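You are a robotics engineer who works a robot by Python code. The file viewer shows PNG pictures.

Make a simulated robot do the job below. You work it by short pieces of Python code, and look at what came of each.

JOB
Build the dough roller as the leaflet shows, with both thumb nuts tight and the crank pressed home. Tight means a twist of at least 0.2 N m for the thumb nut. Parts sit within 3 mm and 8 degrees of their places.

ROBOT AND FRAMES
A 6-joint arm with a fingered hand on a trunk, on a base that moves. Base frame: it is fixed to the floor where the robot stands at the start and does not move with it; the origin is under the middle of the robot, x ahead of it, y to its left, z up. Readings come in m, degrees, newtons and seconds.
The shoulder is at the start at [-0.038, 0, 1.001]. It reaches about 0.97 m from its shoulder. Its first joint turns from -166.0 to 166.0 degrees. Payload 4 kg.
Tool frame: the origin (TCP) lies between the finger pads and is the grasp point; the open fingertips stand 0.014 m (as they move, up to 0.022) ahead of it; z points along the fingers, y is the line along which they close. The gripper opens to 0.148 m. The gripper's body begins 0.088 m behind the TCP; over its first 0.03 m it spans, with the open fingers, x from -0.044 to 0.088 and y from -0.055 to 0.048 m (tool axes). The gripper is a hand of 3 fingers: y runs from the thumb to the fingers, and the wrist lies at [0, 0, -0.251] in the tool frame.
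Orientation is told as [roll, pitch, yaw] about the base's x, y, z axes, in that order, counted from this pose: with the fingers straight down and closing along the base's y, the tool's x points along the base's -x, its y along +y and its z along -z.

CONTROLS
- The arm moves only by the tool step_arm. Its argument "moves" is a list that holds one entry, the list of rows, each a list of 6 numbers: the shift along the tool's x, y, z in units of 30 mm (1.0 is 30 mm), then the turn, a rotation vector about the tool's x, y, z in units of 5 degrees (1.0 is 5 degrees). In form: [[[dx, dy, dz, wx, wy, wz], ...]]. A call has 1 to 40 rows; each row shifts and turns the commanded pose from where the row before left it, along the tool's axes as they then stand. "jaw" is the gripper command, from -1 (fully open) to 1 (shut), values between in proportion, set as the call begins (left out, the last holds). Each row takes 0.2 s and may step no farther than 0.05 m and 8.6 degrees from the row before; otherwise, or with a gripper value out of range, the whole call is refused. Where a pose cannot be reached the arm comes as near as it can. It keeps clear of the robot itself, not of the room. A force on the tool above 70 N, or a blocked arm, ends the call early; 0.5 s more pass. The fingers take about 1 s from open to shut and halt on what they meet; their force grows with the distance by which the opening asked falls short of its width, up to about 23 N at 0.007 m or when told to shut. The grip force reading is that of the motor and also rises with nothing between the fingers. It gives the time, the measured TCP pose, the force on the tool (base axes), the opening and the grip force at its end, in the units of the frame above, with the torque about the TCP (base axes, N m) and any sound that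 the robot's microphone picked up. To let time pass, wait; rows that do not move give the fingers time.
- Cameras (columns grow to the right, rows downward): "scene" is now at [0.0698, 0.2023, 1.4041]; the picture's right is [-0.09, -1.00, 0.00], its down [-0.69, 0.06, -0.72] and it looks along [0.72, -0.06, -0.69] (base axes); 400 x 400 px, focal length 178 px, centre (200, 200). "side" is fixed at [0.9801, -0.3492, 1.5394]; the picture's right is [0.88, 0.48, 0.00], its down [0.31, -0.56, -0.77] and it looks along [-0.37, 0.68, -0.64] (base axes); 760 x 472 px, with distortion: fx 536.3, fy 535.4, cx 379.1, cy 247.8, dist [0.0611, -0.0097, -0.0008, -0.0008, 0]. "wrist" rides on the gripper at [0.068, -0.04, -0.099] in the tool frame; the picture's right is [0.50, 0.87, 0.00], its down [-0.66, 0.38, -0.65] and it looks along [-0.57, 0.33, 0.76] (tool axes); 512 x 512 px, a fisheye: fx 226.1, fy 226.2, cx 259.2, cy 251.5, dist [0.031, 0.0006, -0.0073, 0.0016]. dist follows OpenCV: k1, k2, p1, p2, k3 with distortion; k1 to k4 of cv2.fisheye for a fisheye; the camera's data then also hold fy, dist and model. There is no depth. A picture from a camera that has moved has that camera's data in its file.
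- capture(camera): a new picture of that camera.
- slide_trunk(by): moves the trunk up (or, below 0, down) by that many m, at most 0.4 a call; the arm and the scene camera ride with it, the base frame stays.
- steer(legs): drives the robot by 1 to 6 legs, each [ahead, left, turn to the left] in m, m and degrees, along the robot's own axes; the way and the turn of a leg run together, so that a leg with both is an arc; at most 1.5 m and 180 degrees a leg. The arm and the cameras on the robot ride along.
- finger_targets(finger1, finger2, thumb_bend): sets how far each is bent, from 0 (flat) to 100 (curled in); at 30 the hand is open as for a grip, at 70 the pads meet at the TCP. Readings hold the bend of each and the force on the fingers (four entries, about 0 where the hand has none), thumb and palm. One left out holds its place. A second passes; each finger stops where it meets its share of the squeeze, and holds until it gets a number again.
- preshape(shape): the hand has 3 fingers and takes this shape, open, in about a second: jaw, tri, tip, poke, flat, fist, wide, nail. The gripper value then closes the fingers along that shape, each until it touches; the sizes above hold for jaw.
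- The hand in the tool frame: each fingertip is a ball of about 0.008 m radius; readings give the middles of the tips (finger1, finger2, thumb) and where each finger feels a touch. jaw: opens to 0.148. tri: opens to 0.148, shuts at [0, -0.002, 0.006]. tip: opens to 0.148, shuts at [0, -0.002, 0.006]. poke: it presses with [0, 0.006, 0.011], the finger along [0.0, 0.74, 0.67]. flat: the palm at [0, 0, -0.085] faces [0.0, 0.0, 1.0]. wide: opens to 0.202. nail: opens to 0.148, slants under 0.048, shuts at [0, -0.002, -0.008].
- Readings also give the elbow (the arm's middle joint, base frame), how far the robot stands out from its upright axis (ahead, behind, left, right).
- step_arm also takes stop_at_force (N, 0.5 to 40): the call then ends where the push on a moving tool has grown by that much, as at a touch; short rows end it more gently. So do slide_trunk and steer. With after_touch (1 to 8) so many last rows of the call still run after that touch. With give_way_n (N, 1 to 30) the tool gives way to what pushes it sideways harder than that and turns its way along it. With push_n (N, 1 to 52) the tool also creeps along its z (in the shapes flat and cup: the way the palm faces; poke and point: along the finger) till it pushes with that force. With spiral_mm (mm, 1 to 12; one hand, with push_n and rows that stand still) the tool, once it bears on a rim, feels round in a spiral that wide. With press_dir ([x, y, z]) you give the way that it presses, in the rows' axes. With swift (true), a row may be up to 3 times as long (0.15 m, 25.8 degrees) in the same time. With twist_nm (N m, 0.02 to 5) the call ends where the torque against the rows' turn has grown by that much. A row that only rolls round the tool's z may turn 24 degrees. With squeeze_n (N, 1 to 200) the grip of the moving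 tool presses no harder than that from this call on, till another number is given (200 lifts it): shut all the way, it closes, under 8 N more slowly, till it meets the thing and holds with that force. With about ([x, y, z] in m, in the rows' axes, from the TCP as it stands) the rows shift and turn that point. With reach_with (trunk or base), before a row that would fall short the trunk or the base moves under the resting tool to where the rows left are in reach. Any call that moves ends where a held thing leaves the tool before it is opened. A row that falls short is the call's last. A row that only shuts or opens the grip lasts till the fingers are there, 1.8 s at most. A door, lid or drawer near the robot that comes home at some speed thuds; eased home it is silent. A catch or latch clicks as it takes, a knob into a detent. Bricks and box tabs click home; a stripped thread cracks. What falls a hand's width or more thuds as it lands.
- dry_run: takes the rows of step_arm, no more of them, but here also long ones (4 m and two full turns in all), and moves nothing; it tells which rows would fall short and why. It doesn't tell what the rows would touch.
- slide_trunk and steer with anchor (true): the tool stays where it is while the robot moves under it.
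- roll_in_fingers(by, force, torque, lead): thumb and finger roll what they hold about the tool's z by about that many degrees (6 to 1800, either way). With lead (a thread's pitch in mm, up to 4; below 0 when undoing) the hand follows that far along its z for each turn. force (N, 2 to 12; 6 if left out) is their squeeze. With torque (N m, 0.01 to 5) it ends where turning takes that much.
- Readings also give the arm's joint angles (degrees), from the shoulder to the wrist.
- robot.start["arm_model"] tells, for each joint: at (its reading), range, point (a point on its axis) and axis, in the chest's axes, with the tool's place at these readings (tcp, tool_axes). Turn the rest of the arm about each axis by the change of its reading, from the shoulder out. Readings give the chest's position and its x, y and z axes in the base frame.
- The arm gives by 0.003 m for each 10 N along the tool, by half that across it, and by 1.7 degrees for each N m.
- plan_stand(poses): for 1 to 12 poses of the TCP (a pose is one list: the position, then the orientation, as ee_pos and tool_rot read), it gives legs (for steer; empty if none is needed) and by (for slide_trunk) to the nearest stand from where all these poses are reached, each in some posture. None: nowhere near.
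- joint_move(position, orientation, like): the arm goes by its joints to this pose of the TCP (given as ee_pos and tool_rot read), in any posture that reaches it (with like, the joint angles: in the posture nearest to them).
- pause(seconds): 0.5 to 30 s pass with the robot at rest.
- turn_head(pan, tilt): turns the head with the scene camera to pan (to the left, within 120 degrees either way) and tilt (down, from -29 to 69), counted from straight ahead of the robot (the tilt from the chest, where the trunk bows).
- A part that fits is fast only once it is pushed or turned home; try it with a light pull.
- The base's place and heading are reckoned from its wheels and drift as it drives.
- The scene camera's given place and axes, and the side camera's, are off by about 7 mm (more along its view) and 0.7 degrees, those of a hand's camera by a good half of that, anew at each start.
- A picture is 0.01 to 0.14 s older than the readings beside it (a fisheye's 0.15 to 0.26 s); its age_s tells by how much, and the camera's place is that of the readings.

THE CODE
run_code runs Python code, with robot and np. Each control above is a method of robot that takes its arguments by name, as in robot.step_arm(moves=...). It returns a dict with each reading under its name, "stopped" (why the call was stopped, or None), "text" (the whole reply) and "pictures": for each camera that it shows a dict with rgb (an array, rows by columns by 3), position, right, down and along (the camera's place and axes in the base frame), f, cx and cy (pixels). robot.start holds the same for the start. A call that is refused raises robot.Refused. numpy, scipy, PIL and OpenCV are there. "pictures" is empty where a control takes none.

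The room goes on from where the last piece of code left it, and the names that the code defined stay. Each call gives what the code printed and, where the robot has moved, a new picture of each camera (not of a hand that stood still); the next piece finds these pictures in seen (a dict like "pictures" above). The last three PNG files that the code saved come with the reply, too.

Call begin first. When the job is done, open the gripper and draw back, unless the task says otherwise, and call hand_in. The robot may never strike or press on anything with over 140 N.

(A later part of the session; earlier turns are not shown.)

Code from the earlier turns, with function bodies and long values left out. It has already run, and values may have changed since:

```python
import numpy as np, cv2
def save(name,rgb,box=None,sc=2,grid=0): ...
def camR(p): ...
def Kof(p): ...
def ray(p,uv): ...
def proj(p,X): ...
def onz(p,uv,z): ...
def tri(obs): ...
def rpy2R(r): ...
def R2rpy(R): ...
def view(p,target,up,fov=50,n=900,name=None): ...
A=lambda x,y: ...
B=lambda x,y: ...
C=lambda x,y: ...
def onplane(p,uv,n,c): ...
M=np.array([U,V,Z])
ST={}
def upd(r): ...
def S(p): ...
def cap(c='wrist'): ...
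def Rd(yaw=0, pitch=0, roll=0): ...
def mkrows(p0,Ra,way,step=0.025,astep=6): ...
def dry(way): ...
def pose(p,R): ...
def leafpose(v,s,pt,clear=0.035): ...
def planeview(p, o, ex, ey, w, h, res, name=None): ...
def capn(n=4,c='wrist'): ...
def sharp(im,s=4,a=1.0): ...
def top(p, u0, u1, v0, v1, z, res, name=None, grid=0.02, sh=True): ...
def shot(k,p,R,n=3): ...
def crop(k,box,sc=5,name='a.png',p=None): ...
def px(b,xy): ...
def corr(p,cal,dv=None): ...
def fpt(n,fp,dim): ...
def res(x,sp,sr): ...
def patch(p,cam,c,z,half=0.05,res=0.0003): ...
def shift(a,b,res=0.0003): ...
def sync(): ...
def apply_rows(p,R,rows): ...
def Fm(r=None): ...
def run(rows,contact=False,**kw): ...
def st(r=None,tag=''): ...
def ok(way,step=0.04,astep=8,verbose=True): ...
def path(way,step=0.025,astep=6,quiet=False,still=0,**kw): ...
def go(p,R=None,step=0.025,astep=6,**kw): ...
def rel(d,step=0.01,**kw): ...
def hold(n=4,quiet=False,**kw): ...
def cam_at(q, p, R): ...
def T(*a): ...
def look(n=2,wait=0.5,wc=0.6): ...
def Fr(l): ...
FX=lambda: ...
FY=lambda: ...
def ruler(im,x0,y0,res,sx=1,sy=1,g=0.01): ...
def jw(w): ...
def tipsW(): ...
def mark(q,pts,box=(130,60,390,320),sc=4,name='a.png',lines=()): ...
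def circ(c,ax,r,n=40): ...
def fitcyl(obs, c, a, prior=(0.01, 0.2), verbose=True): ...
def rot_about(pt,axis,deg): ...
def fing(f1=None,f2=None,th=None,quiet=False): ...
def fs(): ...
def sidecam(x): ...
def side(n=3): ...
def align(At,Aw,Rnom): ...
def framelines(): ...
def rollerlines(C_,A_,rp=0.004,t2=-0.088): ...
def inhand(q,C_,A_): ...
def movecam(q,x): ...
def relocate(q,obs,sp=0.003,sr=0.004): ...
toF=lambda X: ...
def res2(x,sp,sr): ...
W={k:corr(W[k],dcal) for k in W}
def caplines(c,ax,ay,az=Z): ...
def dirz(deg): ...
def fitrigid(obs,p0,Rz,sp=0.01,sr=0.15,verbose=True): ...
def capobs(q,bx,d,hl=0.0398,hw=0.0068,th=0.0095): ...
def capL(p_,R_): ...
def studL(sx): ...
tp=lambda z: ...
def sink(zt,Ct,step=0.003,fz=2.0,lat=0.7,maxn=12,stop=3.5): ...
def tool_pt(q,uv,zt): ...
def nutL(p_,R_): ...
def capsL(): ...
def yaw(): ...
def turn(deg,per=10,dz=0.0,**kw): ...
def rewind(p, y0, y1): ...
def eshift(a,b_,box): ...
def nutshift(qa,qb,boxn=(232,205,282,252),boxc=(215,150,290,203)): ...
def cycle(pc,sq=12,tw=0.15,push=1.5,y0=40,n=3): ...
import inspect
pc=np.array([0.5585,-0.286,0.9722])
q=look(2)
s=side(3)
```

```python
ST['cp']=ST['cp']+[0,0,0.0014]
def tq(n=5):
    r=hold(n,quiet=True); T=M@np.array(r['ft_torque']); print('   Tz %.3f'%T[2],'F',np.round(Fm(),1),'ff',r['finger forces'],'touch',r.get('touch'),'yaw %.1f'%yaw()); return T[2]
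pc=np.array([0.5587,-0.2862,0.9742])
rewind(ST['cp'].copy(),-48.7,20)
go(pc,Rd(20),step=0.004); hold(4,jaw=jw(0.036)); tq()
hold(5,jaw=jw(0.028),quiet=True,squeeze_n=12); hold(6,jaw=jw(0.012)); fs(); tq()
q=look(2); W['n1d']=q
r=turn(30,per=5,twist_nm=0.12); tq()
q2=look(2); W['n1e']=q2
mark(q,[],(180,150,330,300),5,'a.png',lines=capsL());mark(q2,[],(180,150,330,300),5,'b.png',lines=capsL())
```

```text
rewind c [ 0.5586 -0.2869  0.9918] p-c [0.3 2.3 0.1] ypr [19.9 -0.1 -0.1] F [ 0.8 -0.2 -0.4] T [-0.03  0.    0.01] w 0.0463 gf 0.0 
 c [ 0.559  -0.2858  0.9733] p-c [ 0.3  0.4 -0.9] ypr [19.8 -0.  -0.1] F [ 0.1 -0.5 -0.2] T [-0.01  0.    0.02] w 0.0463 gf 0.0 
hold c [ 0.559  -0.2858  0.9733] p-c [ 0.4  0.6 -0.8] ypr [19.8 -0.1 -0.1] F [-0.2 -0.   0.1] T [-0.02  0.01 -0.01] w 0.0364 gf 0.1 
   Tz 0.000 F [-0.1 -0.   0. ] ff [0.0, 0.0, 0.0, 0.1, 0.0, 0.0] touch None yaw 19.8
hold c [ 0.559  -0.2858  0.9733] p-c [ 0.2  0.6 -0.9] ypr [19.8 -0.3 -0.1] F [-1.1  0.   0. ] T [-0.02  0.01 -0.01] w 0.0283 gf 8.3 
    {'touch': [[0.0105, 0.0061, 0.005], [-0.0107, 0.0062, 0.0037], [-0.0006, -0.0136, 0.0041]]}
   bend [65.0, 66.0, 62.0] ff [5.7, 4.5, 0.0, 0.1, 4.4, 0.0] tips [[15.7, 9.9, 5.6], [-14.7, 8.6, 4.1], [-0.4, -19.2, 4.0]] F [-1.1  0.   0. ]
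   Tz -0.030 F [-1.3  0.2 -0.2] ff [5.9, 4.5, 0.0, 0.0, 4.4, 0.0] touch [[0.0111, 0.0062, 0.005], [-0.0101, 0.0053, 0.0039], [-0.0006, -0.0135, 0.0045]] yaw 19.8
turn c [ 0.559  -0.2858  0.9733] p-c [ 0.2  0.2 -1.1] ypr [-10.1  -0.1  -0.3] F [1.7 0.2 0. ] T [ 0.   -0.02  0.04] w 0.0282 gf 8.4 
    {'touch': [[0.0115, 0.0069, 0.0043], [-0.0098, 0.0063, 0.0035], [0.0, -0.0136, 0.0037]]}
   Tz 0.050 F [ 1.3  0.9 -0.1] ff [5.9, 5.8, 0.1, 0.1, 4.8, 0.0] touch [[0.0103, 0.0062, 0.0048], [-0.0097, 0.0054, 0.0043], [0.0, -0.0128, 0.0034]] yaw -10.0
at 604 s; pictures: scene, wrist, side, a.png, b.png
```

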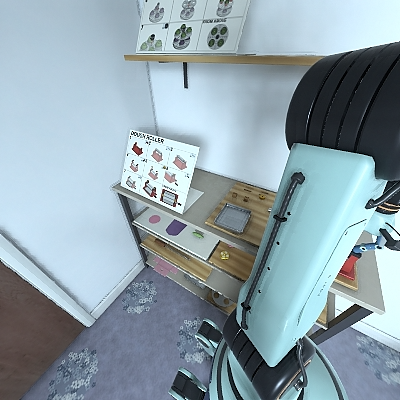

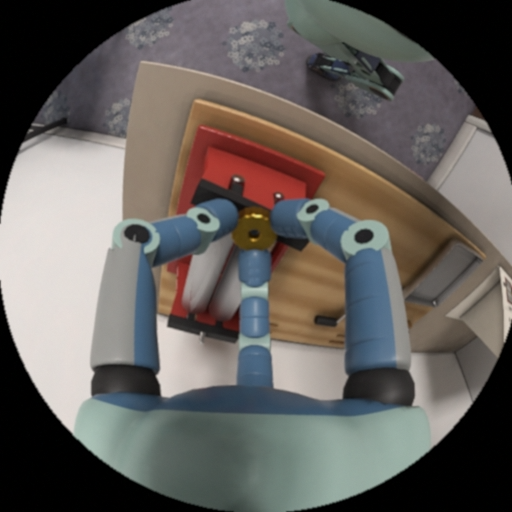

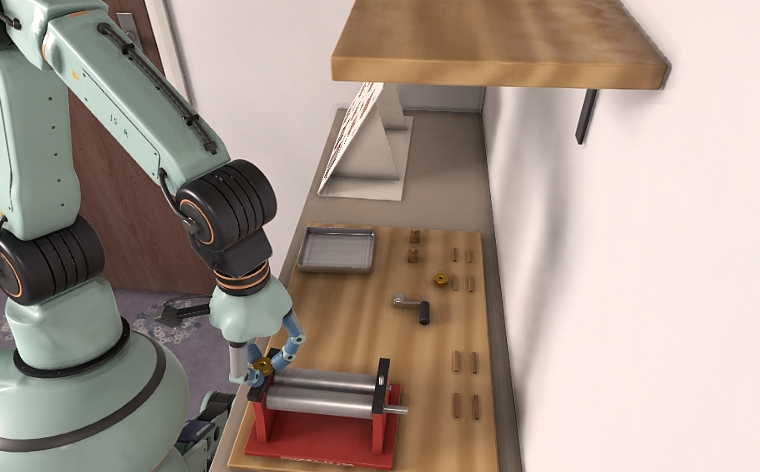

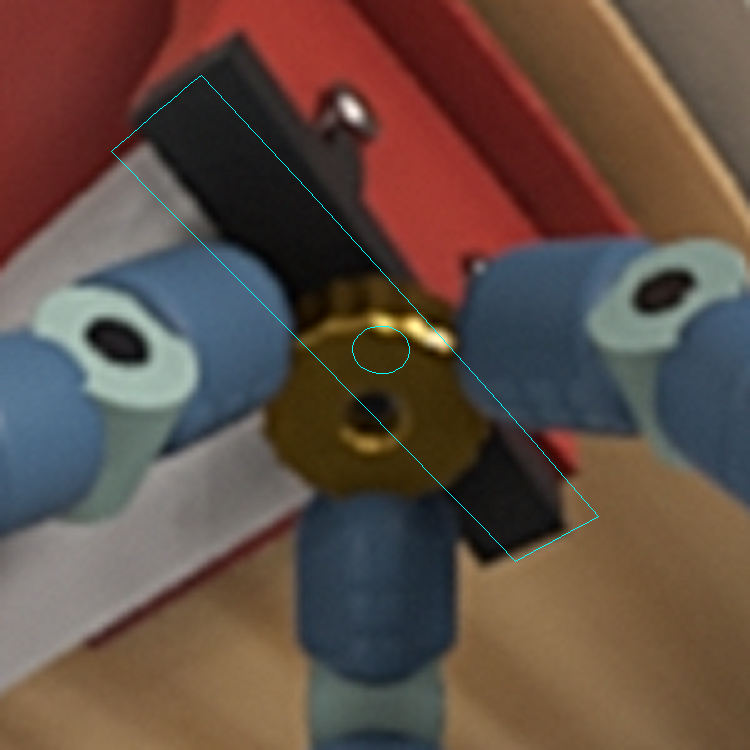

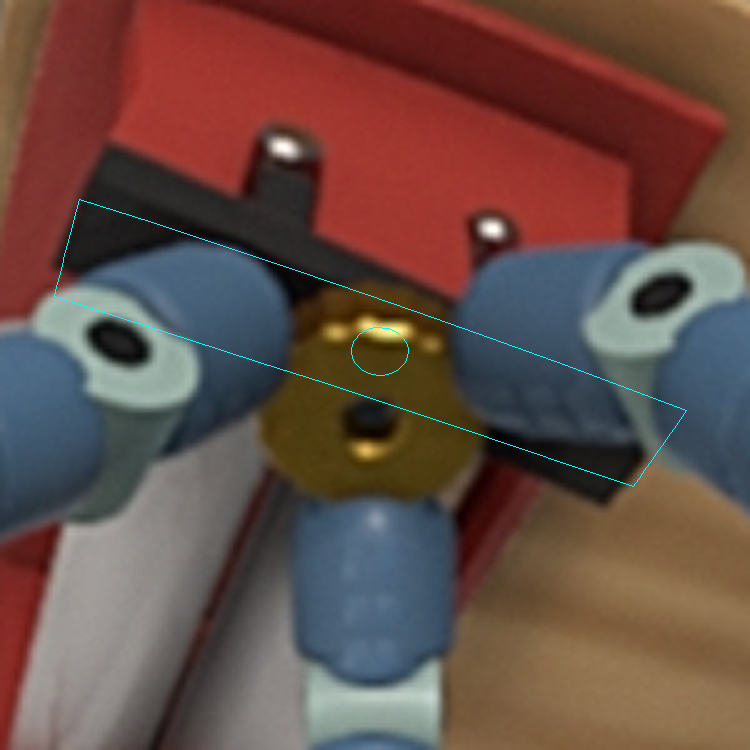

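```python
hold(5,jaw=jw(0.045),quiet=True); rel([0,0,0.025],contact=True,quiet=True)
hold(4,jaw=jw(0.07),quiet=True)
print(ST['r']['fingertips'])
p1=Fr([-0.062,-0.033,0.995])
path([(p1,Rd(-92))])
q=look(2); W['n1f']=q
print('tips',[toF(t) for t in tipsW()])
mark(q,[],(150,120,350,320),4,'a.png',lines=capsL())
```

```text
[[0.037, 0.0206, 0.0063], [-0.0375, 0.0223, 0.0058], [0.0007, -0.0432, 0.0058]]
 c [ 0.5733 -0.318   0.9951] p-c [-0.   1.   0.3] ypr [-92.3   0.   -0.1] F [ 0.3  0.4 -0.4] T [-0.04 -0.02  0.04] w 0.0695 gf 0.1 
tips [array([-0.0414,  0.0045,  0.9888]), array([-0.0397, -0.07  ,  0.9894]), array([-0.1052, -0.0318,  0.9893])]
at 612 s; pictures: scene, wrist, side, a.png
```

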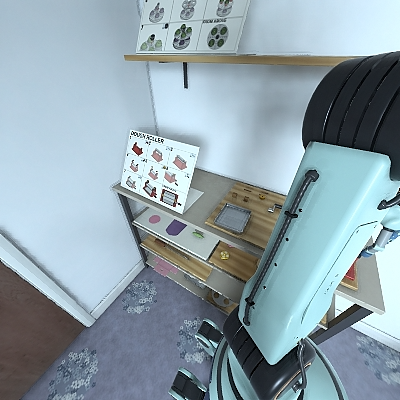

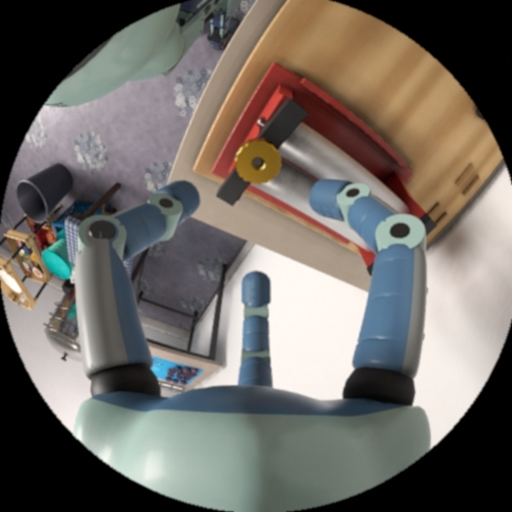

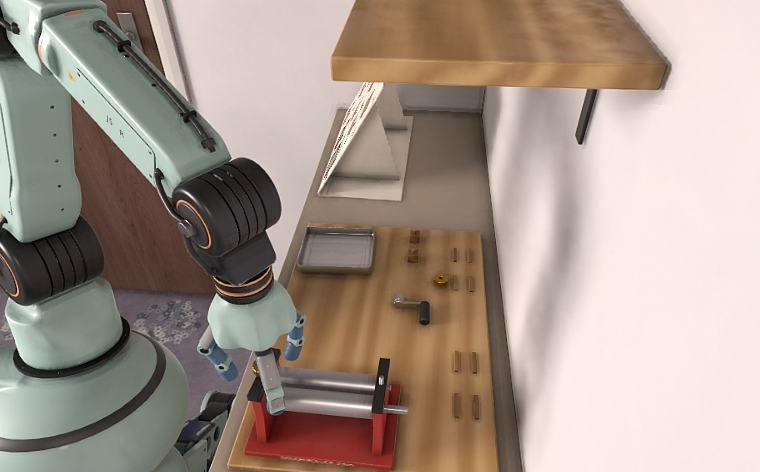

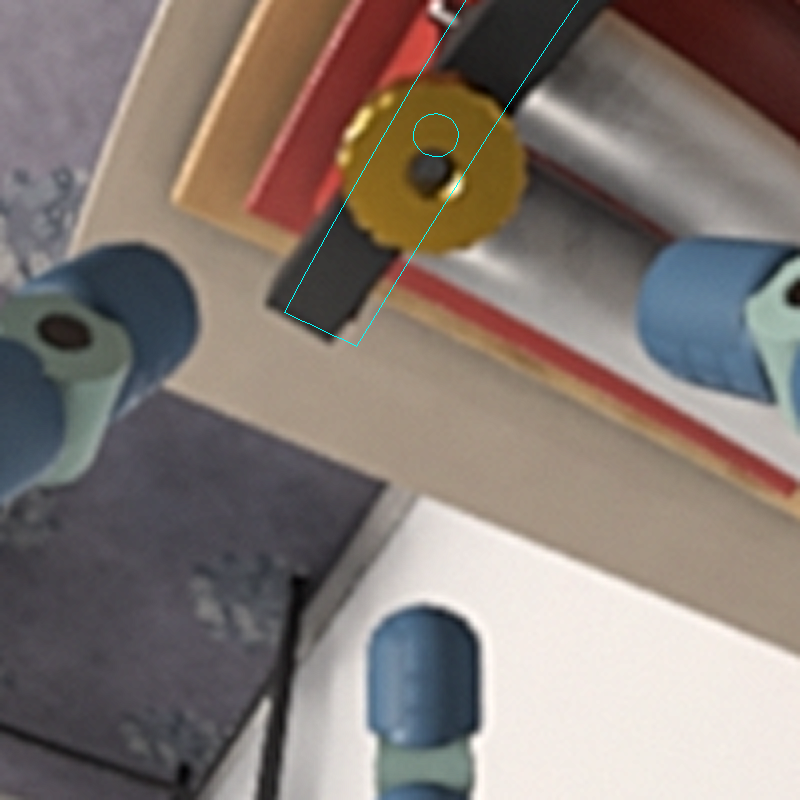

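```python
go(Fr([-0.062,-0.033,0.960]),Rd(-92),step=0.006,stop_at_force=3); tq()
go(Fr([-0.0525,-0.033,0.960]),Rd(-92),step=0.002,stop_at_force=3,contact=True); tq()
q=look(2); W['n1g']=q
print('tips',[toF(t) for t in tipsW()])
mark(q,[],(150,90,350,290),5,'a.png',lines=capsL())
s=side(3)
mark(s,[],(220,330,320,430),8,'b.png',lines=capsL())
```

```text
c [ 0.5734 -0.3185  0.96  ] p-c [0.3 0.1 0.1] ypr [-92.1   0.   -0. ] F [ 0.2 -0.1 -0.3] T [-0.   -0.01  0.03] w 0.0695 gf 0.1 
   Tz -0.010 F [-0.  -0.1 -0.1] ff [0.0, 0.0, 0.0, 0.0, 0.1, 0.1] touch None yaw -92.1
 c [ 0.5828 -0.3188  0.96  ] p-c [-0.  -0.4  0.4] ypr [-92.1   0.1   0. ] F [ 0.5 -0.1 -0.1] T [-0.   -0.01  0.  ] w 0.0692 gf 0.0 
   Tz 0.000 F [ 0.  -0.1 -0.1] ff [0.1, 0.1, 0.1, 0.1, 0.0, 0.1] touch None yaw -92.0
tips [array([-0.032 ,  0.004 ,  0.9537]), array([-0.0301, -0.0705,  0.9542]), array([-0.0957, -0.0324,  0.9542])]
at 617 s; pictures: scene, wrist, side, a.png, b.png
```

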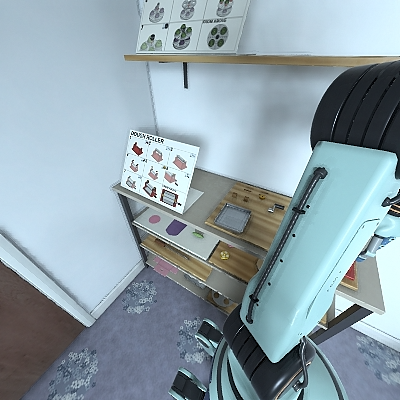

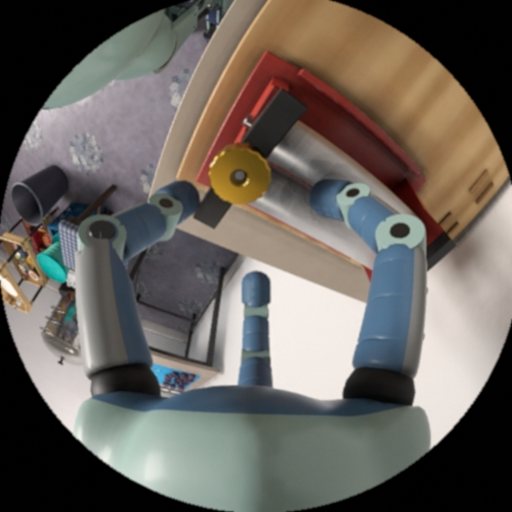

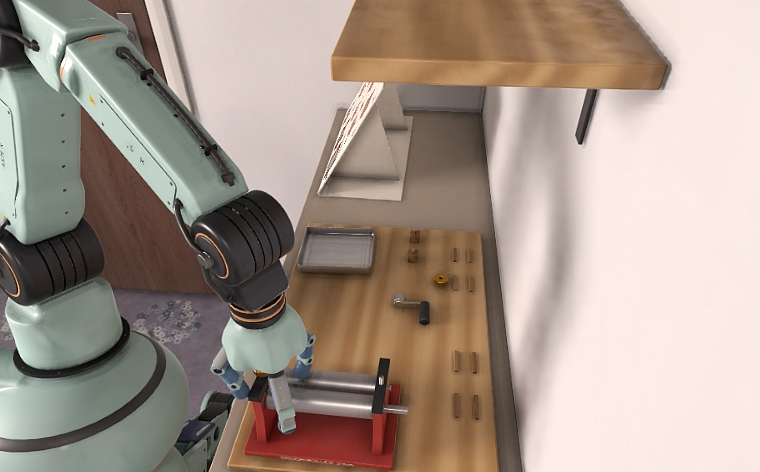

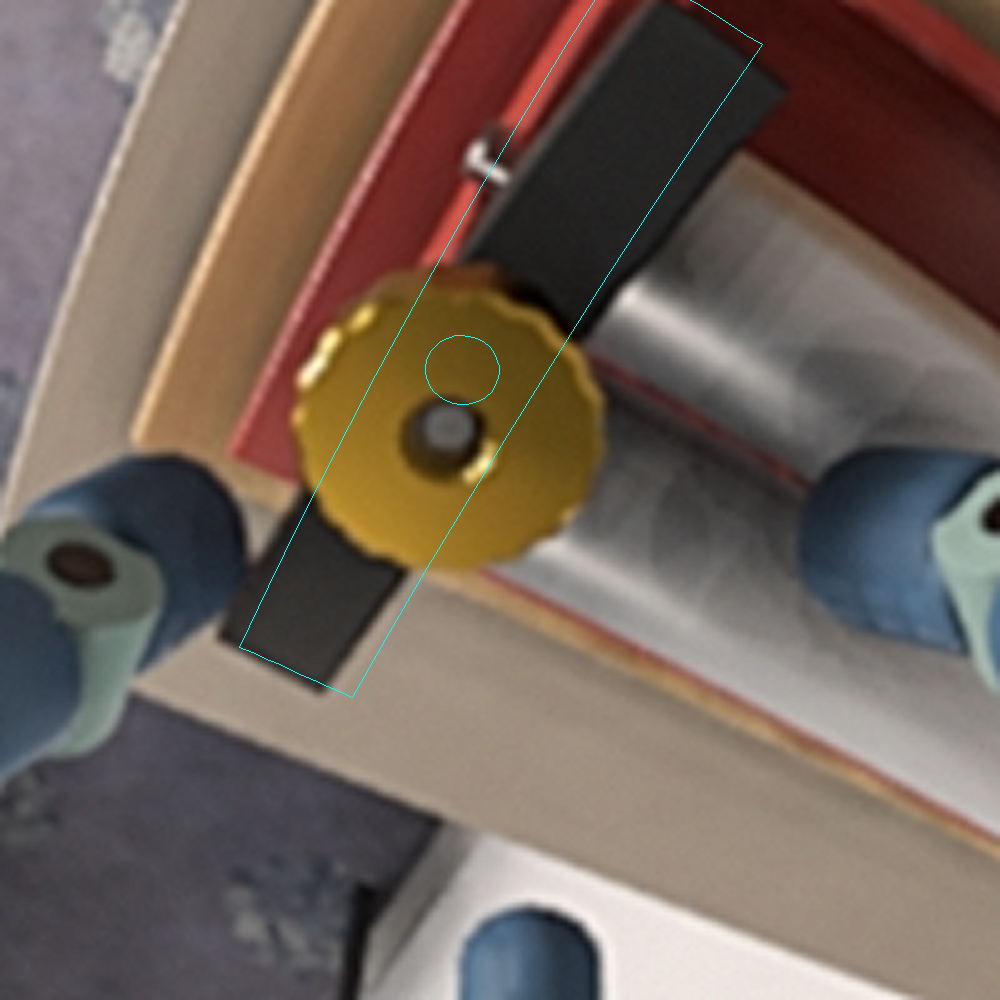

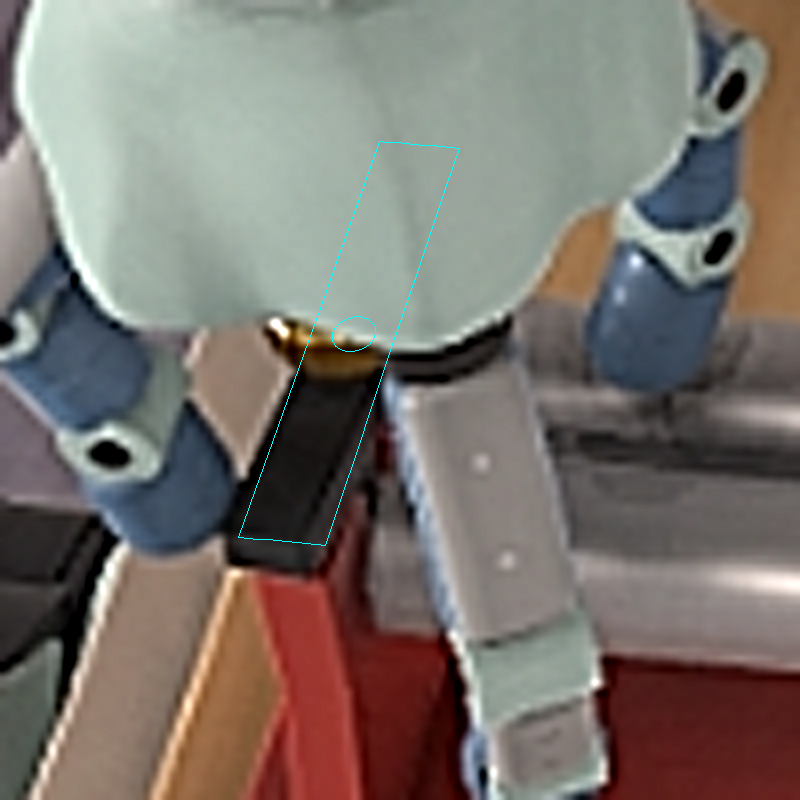

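```python
rel(FX()*0.0025,step=0.001,stop_at_force=4,contact=True); tq()
q=look(2); W['n1h']=q
mark(q,[],(150,70,350,270),5,'a.png',lines=capsL())
```

```text
c [ 0.5853 -0.3189  0.96  ] p-c [ 0.  -0.1  0. ] ypr [-92.1   0.   -0.1] F [ 0.4  0.4 -0.7] T [0.03 0.02 0.02] w 0.0692 gf 0.2 
   Tz -0.010 F [-0.2 -0.2  0. ] ff [0.1, 0.0, 0.0, 0.0, 0.0, 0.1] touch None yaw -92.1
at 620 s; pictures: scene, wrist, side, a.png
```

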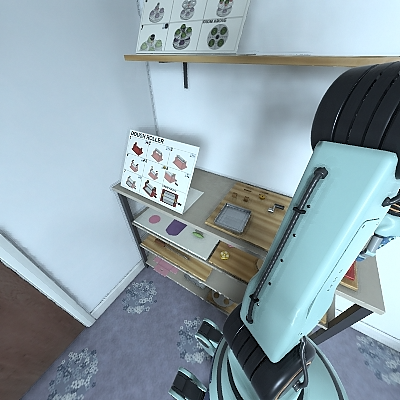

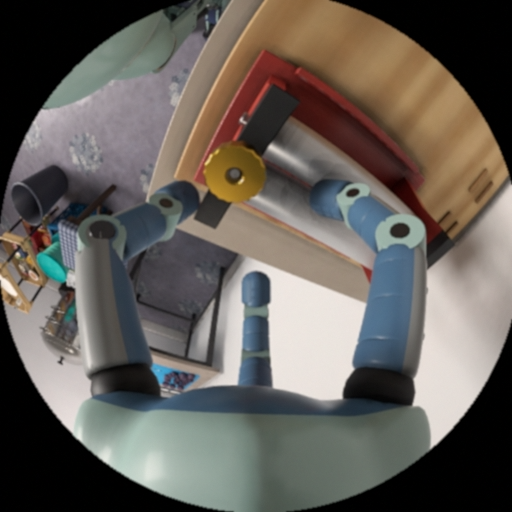

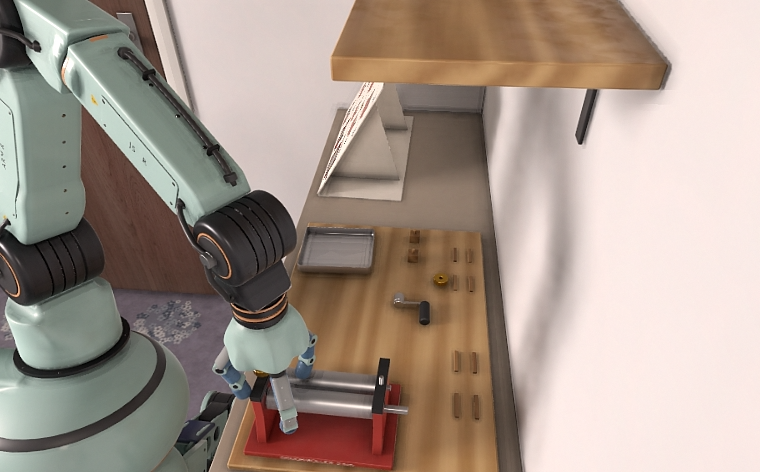

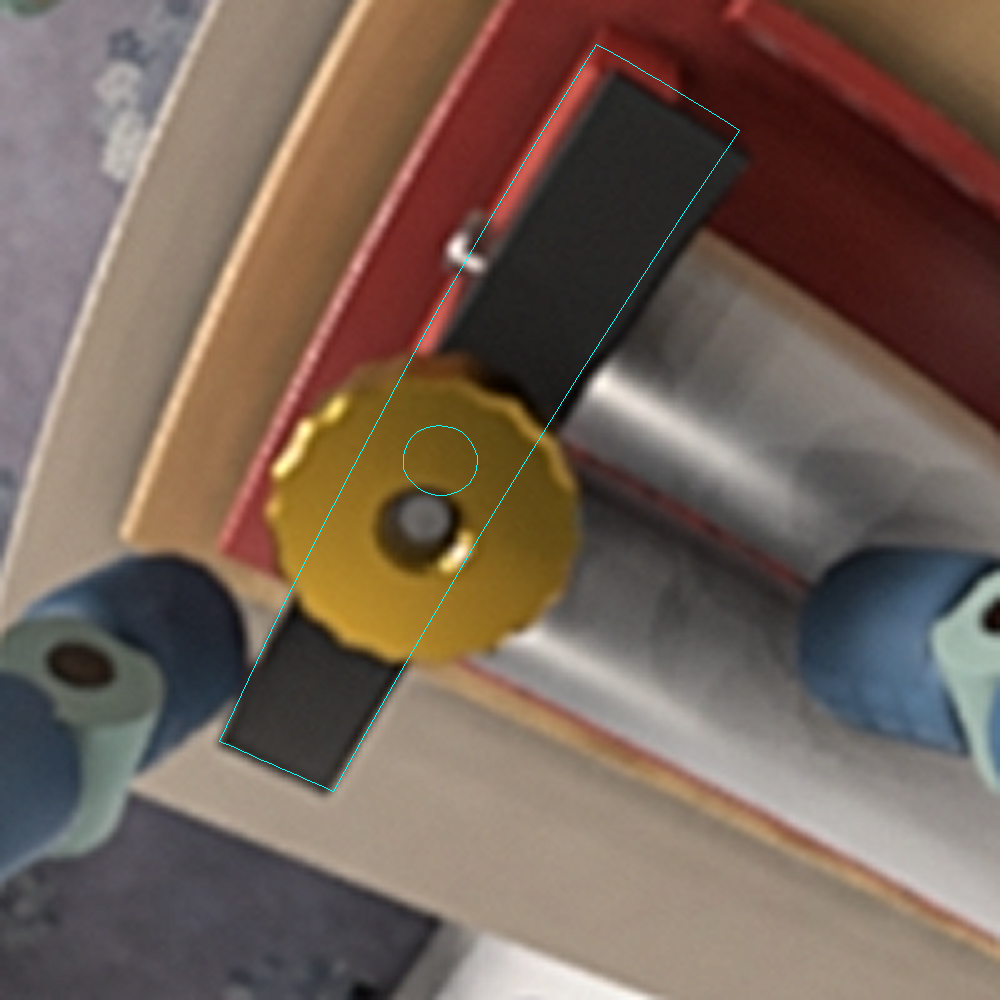

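```python
rel(FX()*0.0011,step=0.0011,stop_at_force=4,contact=True); hold(2,quiet=True)
rel(-FX()*0.005,step=0.003,contact=True,quiet=True); rel([0,0,0.035],contact=True,quiet=True)
hold(4,jaw=jw(0.042),quiet=True)
path([(pc+[0,0,0.02],Rd(-30)),(pc+[0,0,0.02],Rd(40))])
pc=np.array([0.5587,-0.2862,0.9740])
go(pc,Rd(40),step=0.005); hold(4,jaw=jw(0.036),quiet=True); tq()
q=look(2); W['n1i']=q
mark(q,[],(180,130,330,300),5,'a.png',lines=capsL())
hold(5,jaw=jw(0.028),quiet=True,squeeze_n=12); hold(6,jaw=jw(0.012),quiet=True); fs(); tq()
for i in range(5):
    r=turn(60,per=7.5,twist_nm=0.12); t=tq(3)
    if r['stopped'] or t>0.13: break
q=look(2); W['n1j']=q
mark(q,[],(180,130,330,300),5,'b.png',lines=capsL())
```

```text
c [ 0.5864 -0.319   0.96  ] p-c [ 0.1  1.1 -0.3] ypr [-92.1   0.   -0.1] F [0.9 0.6 0.5] T [0.02 0.   0.02] w 0.0692 gf 0.1 
 c [ 0.5584 -0.2862  0.9941] p-c [-1.1  0.  -0.4] ypr [40.1 -0.1 -0. ] F [-0.7  0.3 -1.7] T [-0.02  0.01 -0.01] w 0.0418 gf 0.1 
 c [ 0.5589 -0.2861  0.9742] p-c [0.9 0.4 0.8] ypr [40.  -0.1  0.1] F [0.1 0.2 0.4] T [-0.   -0.01  0.01] w 0.0418 gf 0.1 
   Tz -0.010 F [-0.2 -0.  -0. ] ff [0.1, 0.0, 0.1, 0.0, 0.0, 0.0] touch None yaw 40.0
   bend [64.0, 65.0, 65.0] ff [7.6, 7.4, 0.0, 0.0, 8.5, 0.1] tips [[16.3, 10.4, 6.0], [-15.5, 9.5, 6.2], [1.3, -17.7, 5.8]] F [ 0.6 -0.5  0.3]
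   Tz -0.010 F [ 0.8 -0.9  0.1] ff [7.7, 7.6, 0.0, 0.0, 8.5, 0.0] touch [[0.0124, 0.0088, 0.0056], [-0.0105, 0.0042, 0.0064], [0.0009, -0.0115, 0.0053]] yaw 40.0
turn c [ 0.5589 -0.2861  0.9742] p-c [-0.2  0.5 -0.5] ypr [-20.2  -0.2  -0.2] F [ 2.1 -2.1 -0.6] T [-0.   -0.01  0.  ] w 0.0209 gf 12.0 
    {'touch': [[0.0105, 0.0065, 0.0055], [-0.0104, 0.0049, 0.0066], [0.0002, -0.0115, 0.0063]]}
   Tz 0.040 F [ 2.1 -2.5  0. ] ff [10.2, 10.8, 0.0, 0.0, 12.6, 0.0] touch [[0.0109, 0.0068, 0.0049], [-0.0108, 0.0056, 0.006], [0.0002, -0.0113, 0.0057]] yaw -20.2
turn c [ 0.5589 -0.2861  0.9742] p-c [-0.4  0.7  0. ] ypr [-79.9  -0.2  -0.3] F [-2.  -3.4 -0.9] T [-0.02 -0.02  0.03] w 0.0209 gf 11.2 
    {'touch': [[0.0103, 0.0072, 0.0061], [-0.0103, 0.0057, 0.0063], [0.0007, -0.0129, 0.006]]}
   Tz 0.010 F [-1.2 -1.3 -0.3] ff [7.1, 6.6, 0.0, 0.0, 8.3, 0.0] touch [[0.0113, 0.0072, 0.0061], [-0.0104, 0.0048, 0.0054], [-0.0001, -0.0121, 0.0067]] yaw -79.9
turn c [ 0.5589 -0.2861  0.9742] p-c [-0.3 -0.3 -0.4] ypr [-140.3   -0.3   -0.2] F [-2.8 -0.9 -1.2] T [-0.04  0.05  0.02] w 0.0201 gf 9.5 
    {'touch': [[0.0108, 0.0069, 0.006], [-0.0118, 0.006, 0.006], [0.0009, -0.0114, 0.0062]]}
   Tz 0.060 F [-2.5 -1.6 -0.6] ff [9.7, 10.5, 0.1, 0.0, 12.0, 0.1] touch [[0.0107, 0.0071, 0.0063], [-0.0118, 0.0049, 0.0058], [0.0003, -0.0124, 0.0061]] yaw -140.3
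turn c [ 0.5589 -0.2861  0.9742] p-c [ 0.2 -0.1 -0.3] ypr [159.8  -0.2   0.3] F [-2.4  1.8  0.2] T [0.05 0.03 0.01] w 0.0203 gf 11.0 
    {'touch': [[0.0113, 0.008, 0.0046], [-0.0114, 0.0063, 0.0059], [0.0008, -0.0121, 0.0063]]}
   Tz -0.040 F [-1.8  1.  -0.8] ff [7.6, 8.6, 0.0, 0.0, 8.7, 0.0] touch [[0.011, 0.0066, 0.006], [-0.0111, 0.0063, 0.0062], [0.0001, -0.0115, 0.006]] yaw 160.0
turn c [ 0.5589 -0.2861  0.9742] p-c [-0.9  0.7  0.2] ypr [99.7  0.  -0. ] F [-0.8  1.4 -0.6] T [-0.02 -0.02  0.01] w 0.0198 gf 7.9 
    {'touch': [[0.0107, 0.0073, 0.0057], [-0.0111, 0.0063, 0.0064], [0.0006, -0.012, 0.0062]]}
   Tz 0.020 F [ 0.3  0.9 -0.4] ff [7.3, 7.6, 0.1, 0.0, 8.0, 0.0] touch [[0.0103, 0.0071, 0.0064], [-0.0111, 0.0061, 0.0063], [-0.0003, -0.0129, 0.0056]] yaw 99.9
at 653 s; pictures: scene, wrist, side, a.png, b.png
```

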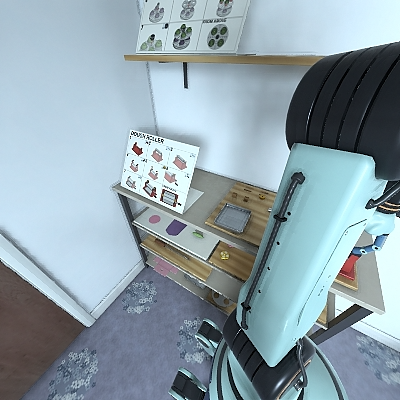

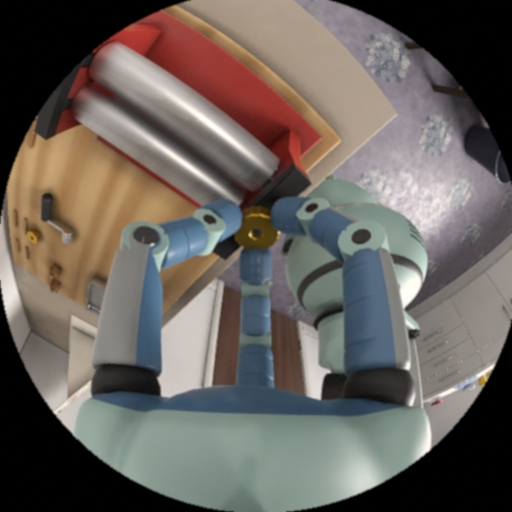

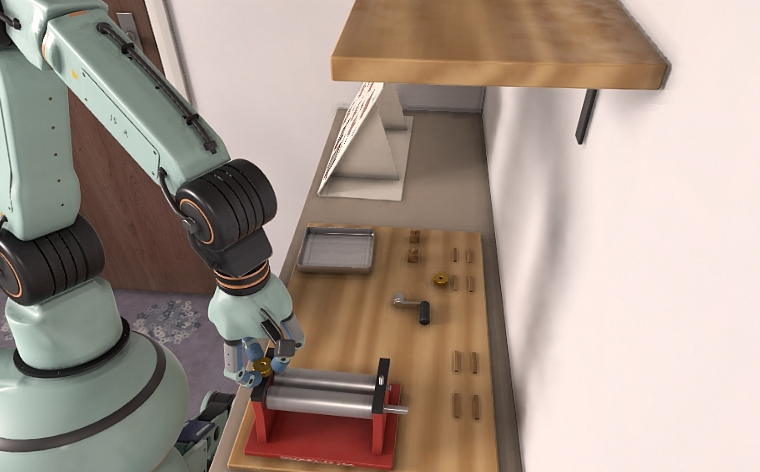

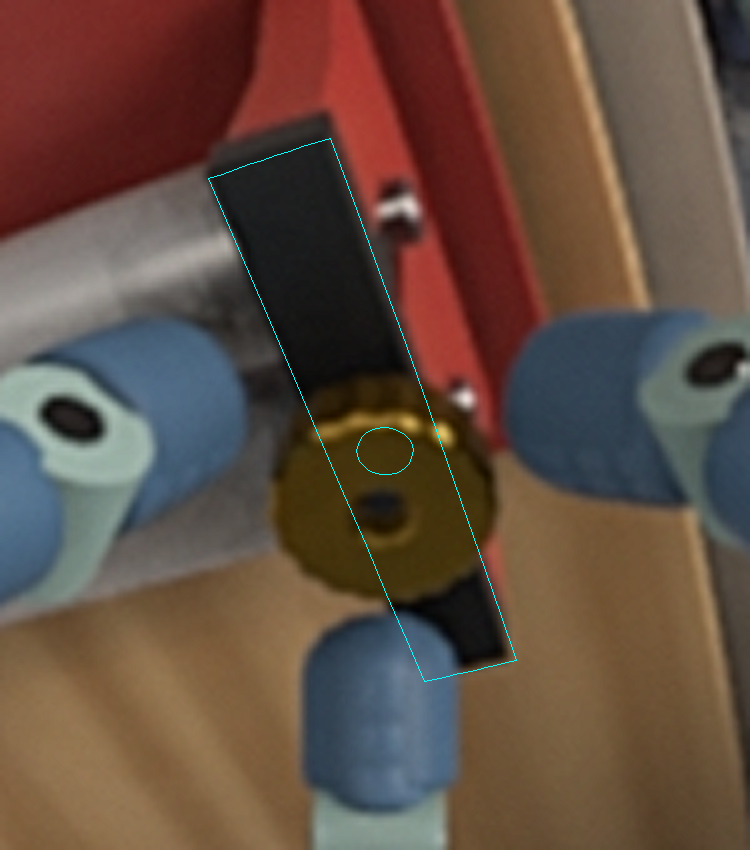

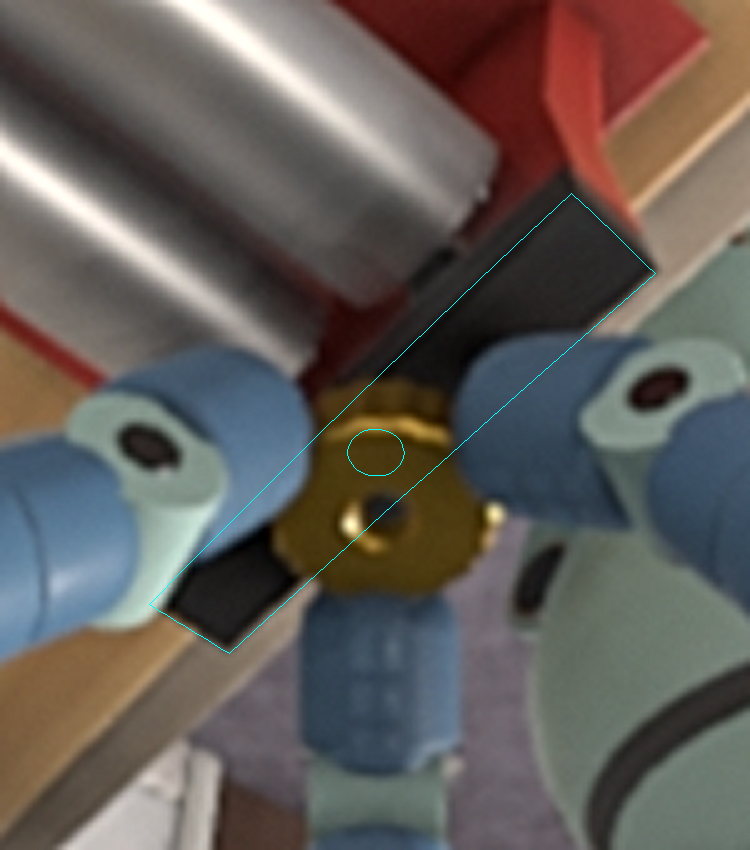

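```python
def cyc(pc,n=5,sq=12,tw=0.12):
    hold(5,jaw=jw(0.028),quiet=True,squeeze_n=sq); hold(6,jaw=jw(0.012),quiet=True); tq(2)
    for i in range(n):
        r=turn(60,per=7.5,twist_nm=tw); t=tq(3)
        if r['stopped'] or t>0.13: return True
    return False
hold(5,jaw=jw(0.036),quiet=True); rewind(pc,-260,40); 
q=look(2); W['n1k']=q
nutshift(W['n1a'],W['n1i']); nutshift(W['n1i'],q)
print(proj(q,Fr([-0.078,0,0.970]))-proj(q,Fr([-0.078,0,0.971])))
mark(q,[Fr([-0.078,0,0.9663])],(200,170,310,280),8,'a.png',lines=[circ(Fr([-0.078,0,0.969]),[0,0,1],0.013),circ(Fr([-0.078,0,0.955]),[0,0,1],0.013)])
done=cyc(pc); print(done)
```

```text
rewind c [ 0.5587 -0.2862  0.974 ] p-c [-0.1 -1.5 -0.1] ypr [40.  -0.1 -0.1] F [ 0.1 -0.1  0.6] T [-0.03  0.01  0.02] w 0.0358 gf 0.0 
nut [-1.1307 -2.1729] cap [ 0.52   -1.4897] rel [-1.6506 -0.6831]
nut [-1.0289  0.8578] cap [-0.9588  1.6053] rel [-0.0701 -0.7475]
[ 0.0213 -1.0686]
   Tz 0.010 F [-0.7 -0.1  0.2] ff [8.5, 7.4, 0.0, 0.0, 7.2, 0.0] touch [[0.0111, 0.0073, 0.006], [-0.0111, 0.0066, 0.0051], [0.0003, -0.0126, 0.0052]] yaw 39.9
turn c [ 0.5587 -0.2862  0.974 ] p-c [-0.5 -0.4 -1.1] ypr [-20.1  -0.2  -0.2] F [ 0.6  1.1 -0.3] T [0.   0.01 0.03] w 0.0225 gf 8.4 
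    {'touch': [[0.011, 0.0066, 0.0062], [-0.011, 0.0067, 0.0051], [0.0009, -0.0128, 0.0052]]}
   Tz 0.020 F [-0.   0.3  0.2] ff [7.9, 7.4, 0.0, 0.0, 7.5, 0.1] touch [[0.0107, 0.0071, 0.0056], [-0.0101, 0.0063, 0.0046], [-0.0001, -0.0128, 0.0053]] yaw -19.9
turn c [ 0.5587 -0.2862  0.974 ] p-c [-0.2 -0.5 -0.6] ypr [-79.9  -0.1   0.1] F [ 0.1 -0.1  0.8] T [0.01 0.01 0.05] w 0.0213 gf 11.8 
    {'touch': [[0.0114, 0.0058, 0.0056], [-0.0108, 0.0067, 0.0044], [0.0011, -0.0125, 0.0058]]}
   Tz 0.050 F [-0.3  0.3  0.3] ff [10.1, 9.6, 0.0, 0.0, 10.4, 0.1] touch [[0.0106, 0.0061, 0.0065], [-0.0112, 0.0055, 0.0059], [0.0016, -0.0129, 0.0053]] yaw -79.9
turn c [ 0.5587 -0.2862  0.974 ] p-c [-0.6  0.3 -0.6] ypr [-139.6    0.2   -0.1] F [ 1.1  0.5 -0.1] T [ 0.03 -0.03  0.15] w 0.0216 gf 11.9 
    {'touch': [[0.0114, 0.0062, 0.0051], [-0.0113, 0.0081, 0.0048], [-0.001, -0.0131, 0.0049]]}
   Tz 0.120 F [ 1.4  0.9 -0. ] ff [10.9, 11.3, 0.0, 0.0, 9.9, 0.1] touch [[0.0105, 0.0063, 0.0059], [-0.0105, 0.0079, 0.0051], [-0.0013, -0.0129, 0.0048]] yaw -139.6
turn c [ 0.5587 -0.2862  0.974 ] p-c [0.9 0.7 0.4] ypr [160.   -0.2   0.2] F [ 2.  -0.7 -0.3] T [ 0.06 -0.02  0.18] w 0.0216 gf 11.8 
    {'touch': [[0.0102, 0.0058, 0.0052], [-0.0112, 0.0074, 0.0051], [-0.0016, -0.0117, 0.005]]}
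   Tz 0.120 F [ 2.2 -1.1 -0.1] ff [10.6, 9.6, 0.1, 0.0, 10.6, 0.1] touch [[0.0094, 0.0084, 0.0063], [-0.0121, 0.0036, 0.0056], [-0.0008, -0.0122, 0.0051]] yaw 160.0
turn c [ 0.5587 -0.2862  0.974 ] p-c [-0.7 -1.3  5.3] ypr [99.9 -0.2 -0.4] F [-2.2  0.9 10.4] T [-0.04 -0.01  0.  ] w 0.021 gf 8.1 
    {'touch': [[0.0098, 0.0054, 0.0117], [-0.0126, 0.0068, 0.012], [-0.0016, -0.0143, 0.0108]]}
   Tz 0.010 F [-2.7 -0.4 11.2] ff [13.3, 10.6, 0.0, 0.0, 12.0, 0.0] touch [[0.0098, 0.0051, 0.0111], [-0.0123, 0.007, 0.012], [-0.0017, -0.0146, 0.0115]] yaw 99.7
False
at 684 s; pictures: scene, wrist, side, a.png
```

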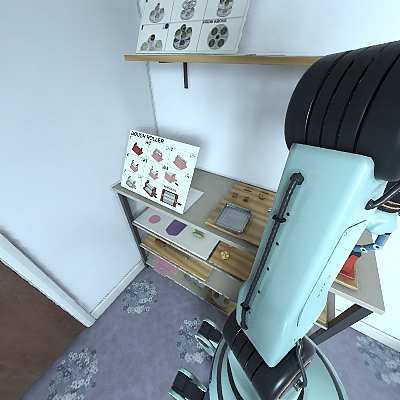

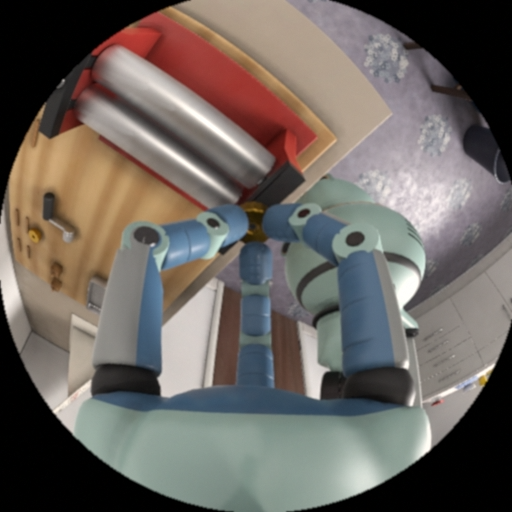

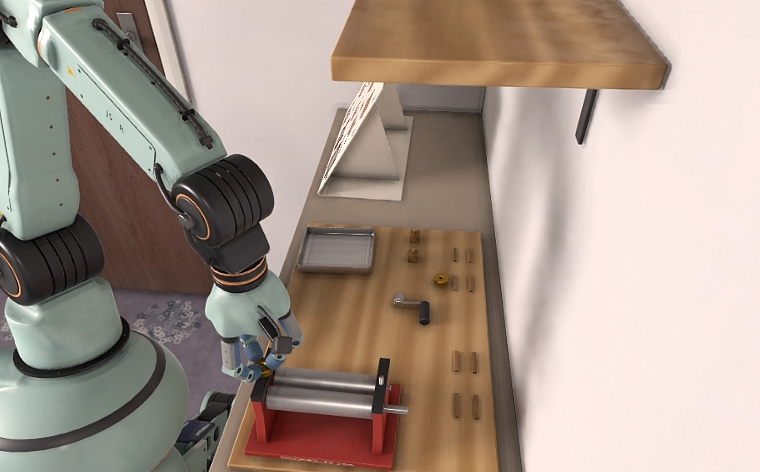

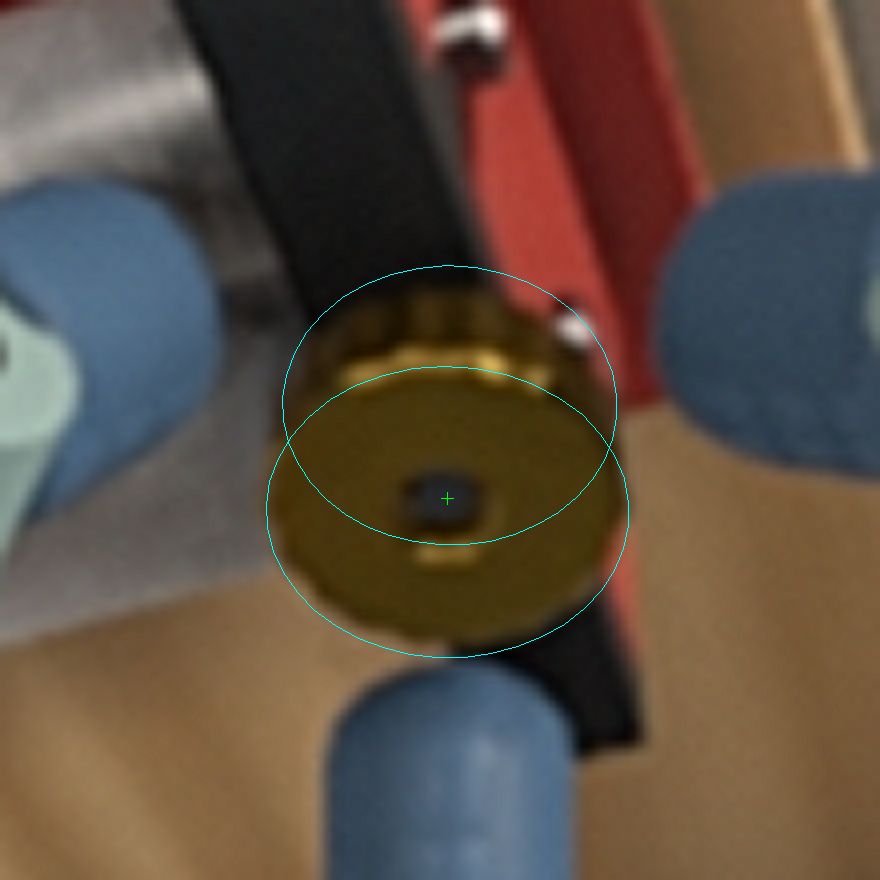

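```python
rel([0,0,0.006],contact=True,quiet=True); hold(5,jaw=jw(0.036),quiet=True); tq(2)
rewind(pc+[0,0,0.002],-260,-42)
hold(4,jaw=jw(0.030),quiet=True)
for z in (0.9735,0.9725,0.9715,0.9705,0.9695):
    go(np.r_[pc[:2],z],Rd(-42),quiet=True,contact=True); print(z,ST['p']); tq(4)
    if ST['r'].get('touch') and any(t and t[2]>0.011 for t in ST['r']['touch']): break
q=look(2); W['n1l']=q
mark(q,[Fr([-0.078,0,0.9663])],(180,170,330,290),6,'a.png',lines=capsL())
```

```text
Tz 0.000 F [ 0.2  0.2 -0. ] ff [0.1, 0.1, 0.1, 0.0, 0.0, 0.0] touch None yaw 99.7
rewind c [ 0.5586 -0.2861  0.9762] p-c [-0.6  0.4  1.5] ypr [-42.   -0.1   0. ] F [ 0.3 -1.  -0.2] T [ 0.04 -0.01 -0.02] w 0.036 gf 0.1 
 c [ 0.5579 -0.2859  0.9776] p-c [0. 0. 0.] ypr [-42.1  -0.1   0. ] F [-0.4 -0.2 -1. ] T [ 0.    0.01 -0.02] w 0.0309 gf 0.0 STOP stopped in row 1: the held thing left the tool; the commanded pose is 
0.9735 [ 0.5579 -0.2859  0.9776]
   Tz 0.010 F [ 0.3 -0.3  0.1] ff [0.0, 0.0, 0.0, 0.0, 0.0, 0.1] touch None yaw -42.1
0.9725 [ 0.5589 -0.2861  0.9718]
   Tz 0.020 F [ 0.1 -0.   0.1] ff [0.0, 0.0, 0.0, 0.1, 0.0, 0.0] touch None yaw -42.1
0.9715 [ 0.5588 -0.2861  0.9713]
   Tz -0.020 F [ 0.1 -0.   0.7] ff [1.6, 0.0, 0.0, 0.1, 0.0, 0.0] touch [[0.0165, 0.0128, 0.0152], None, None] yaw -42.1
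at 700 s; pictures: scene, wrist, side, a.png
```

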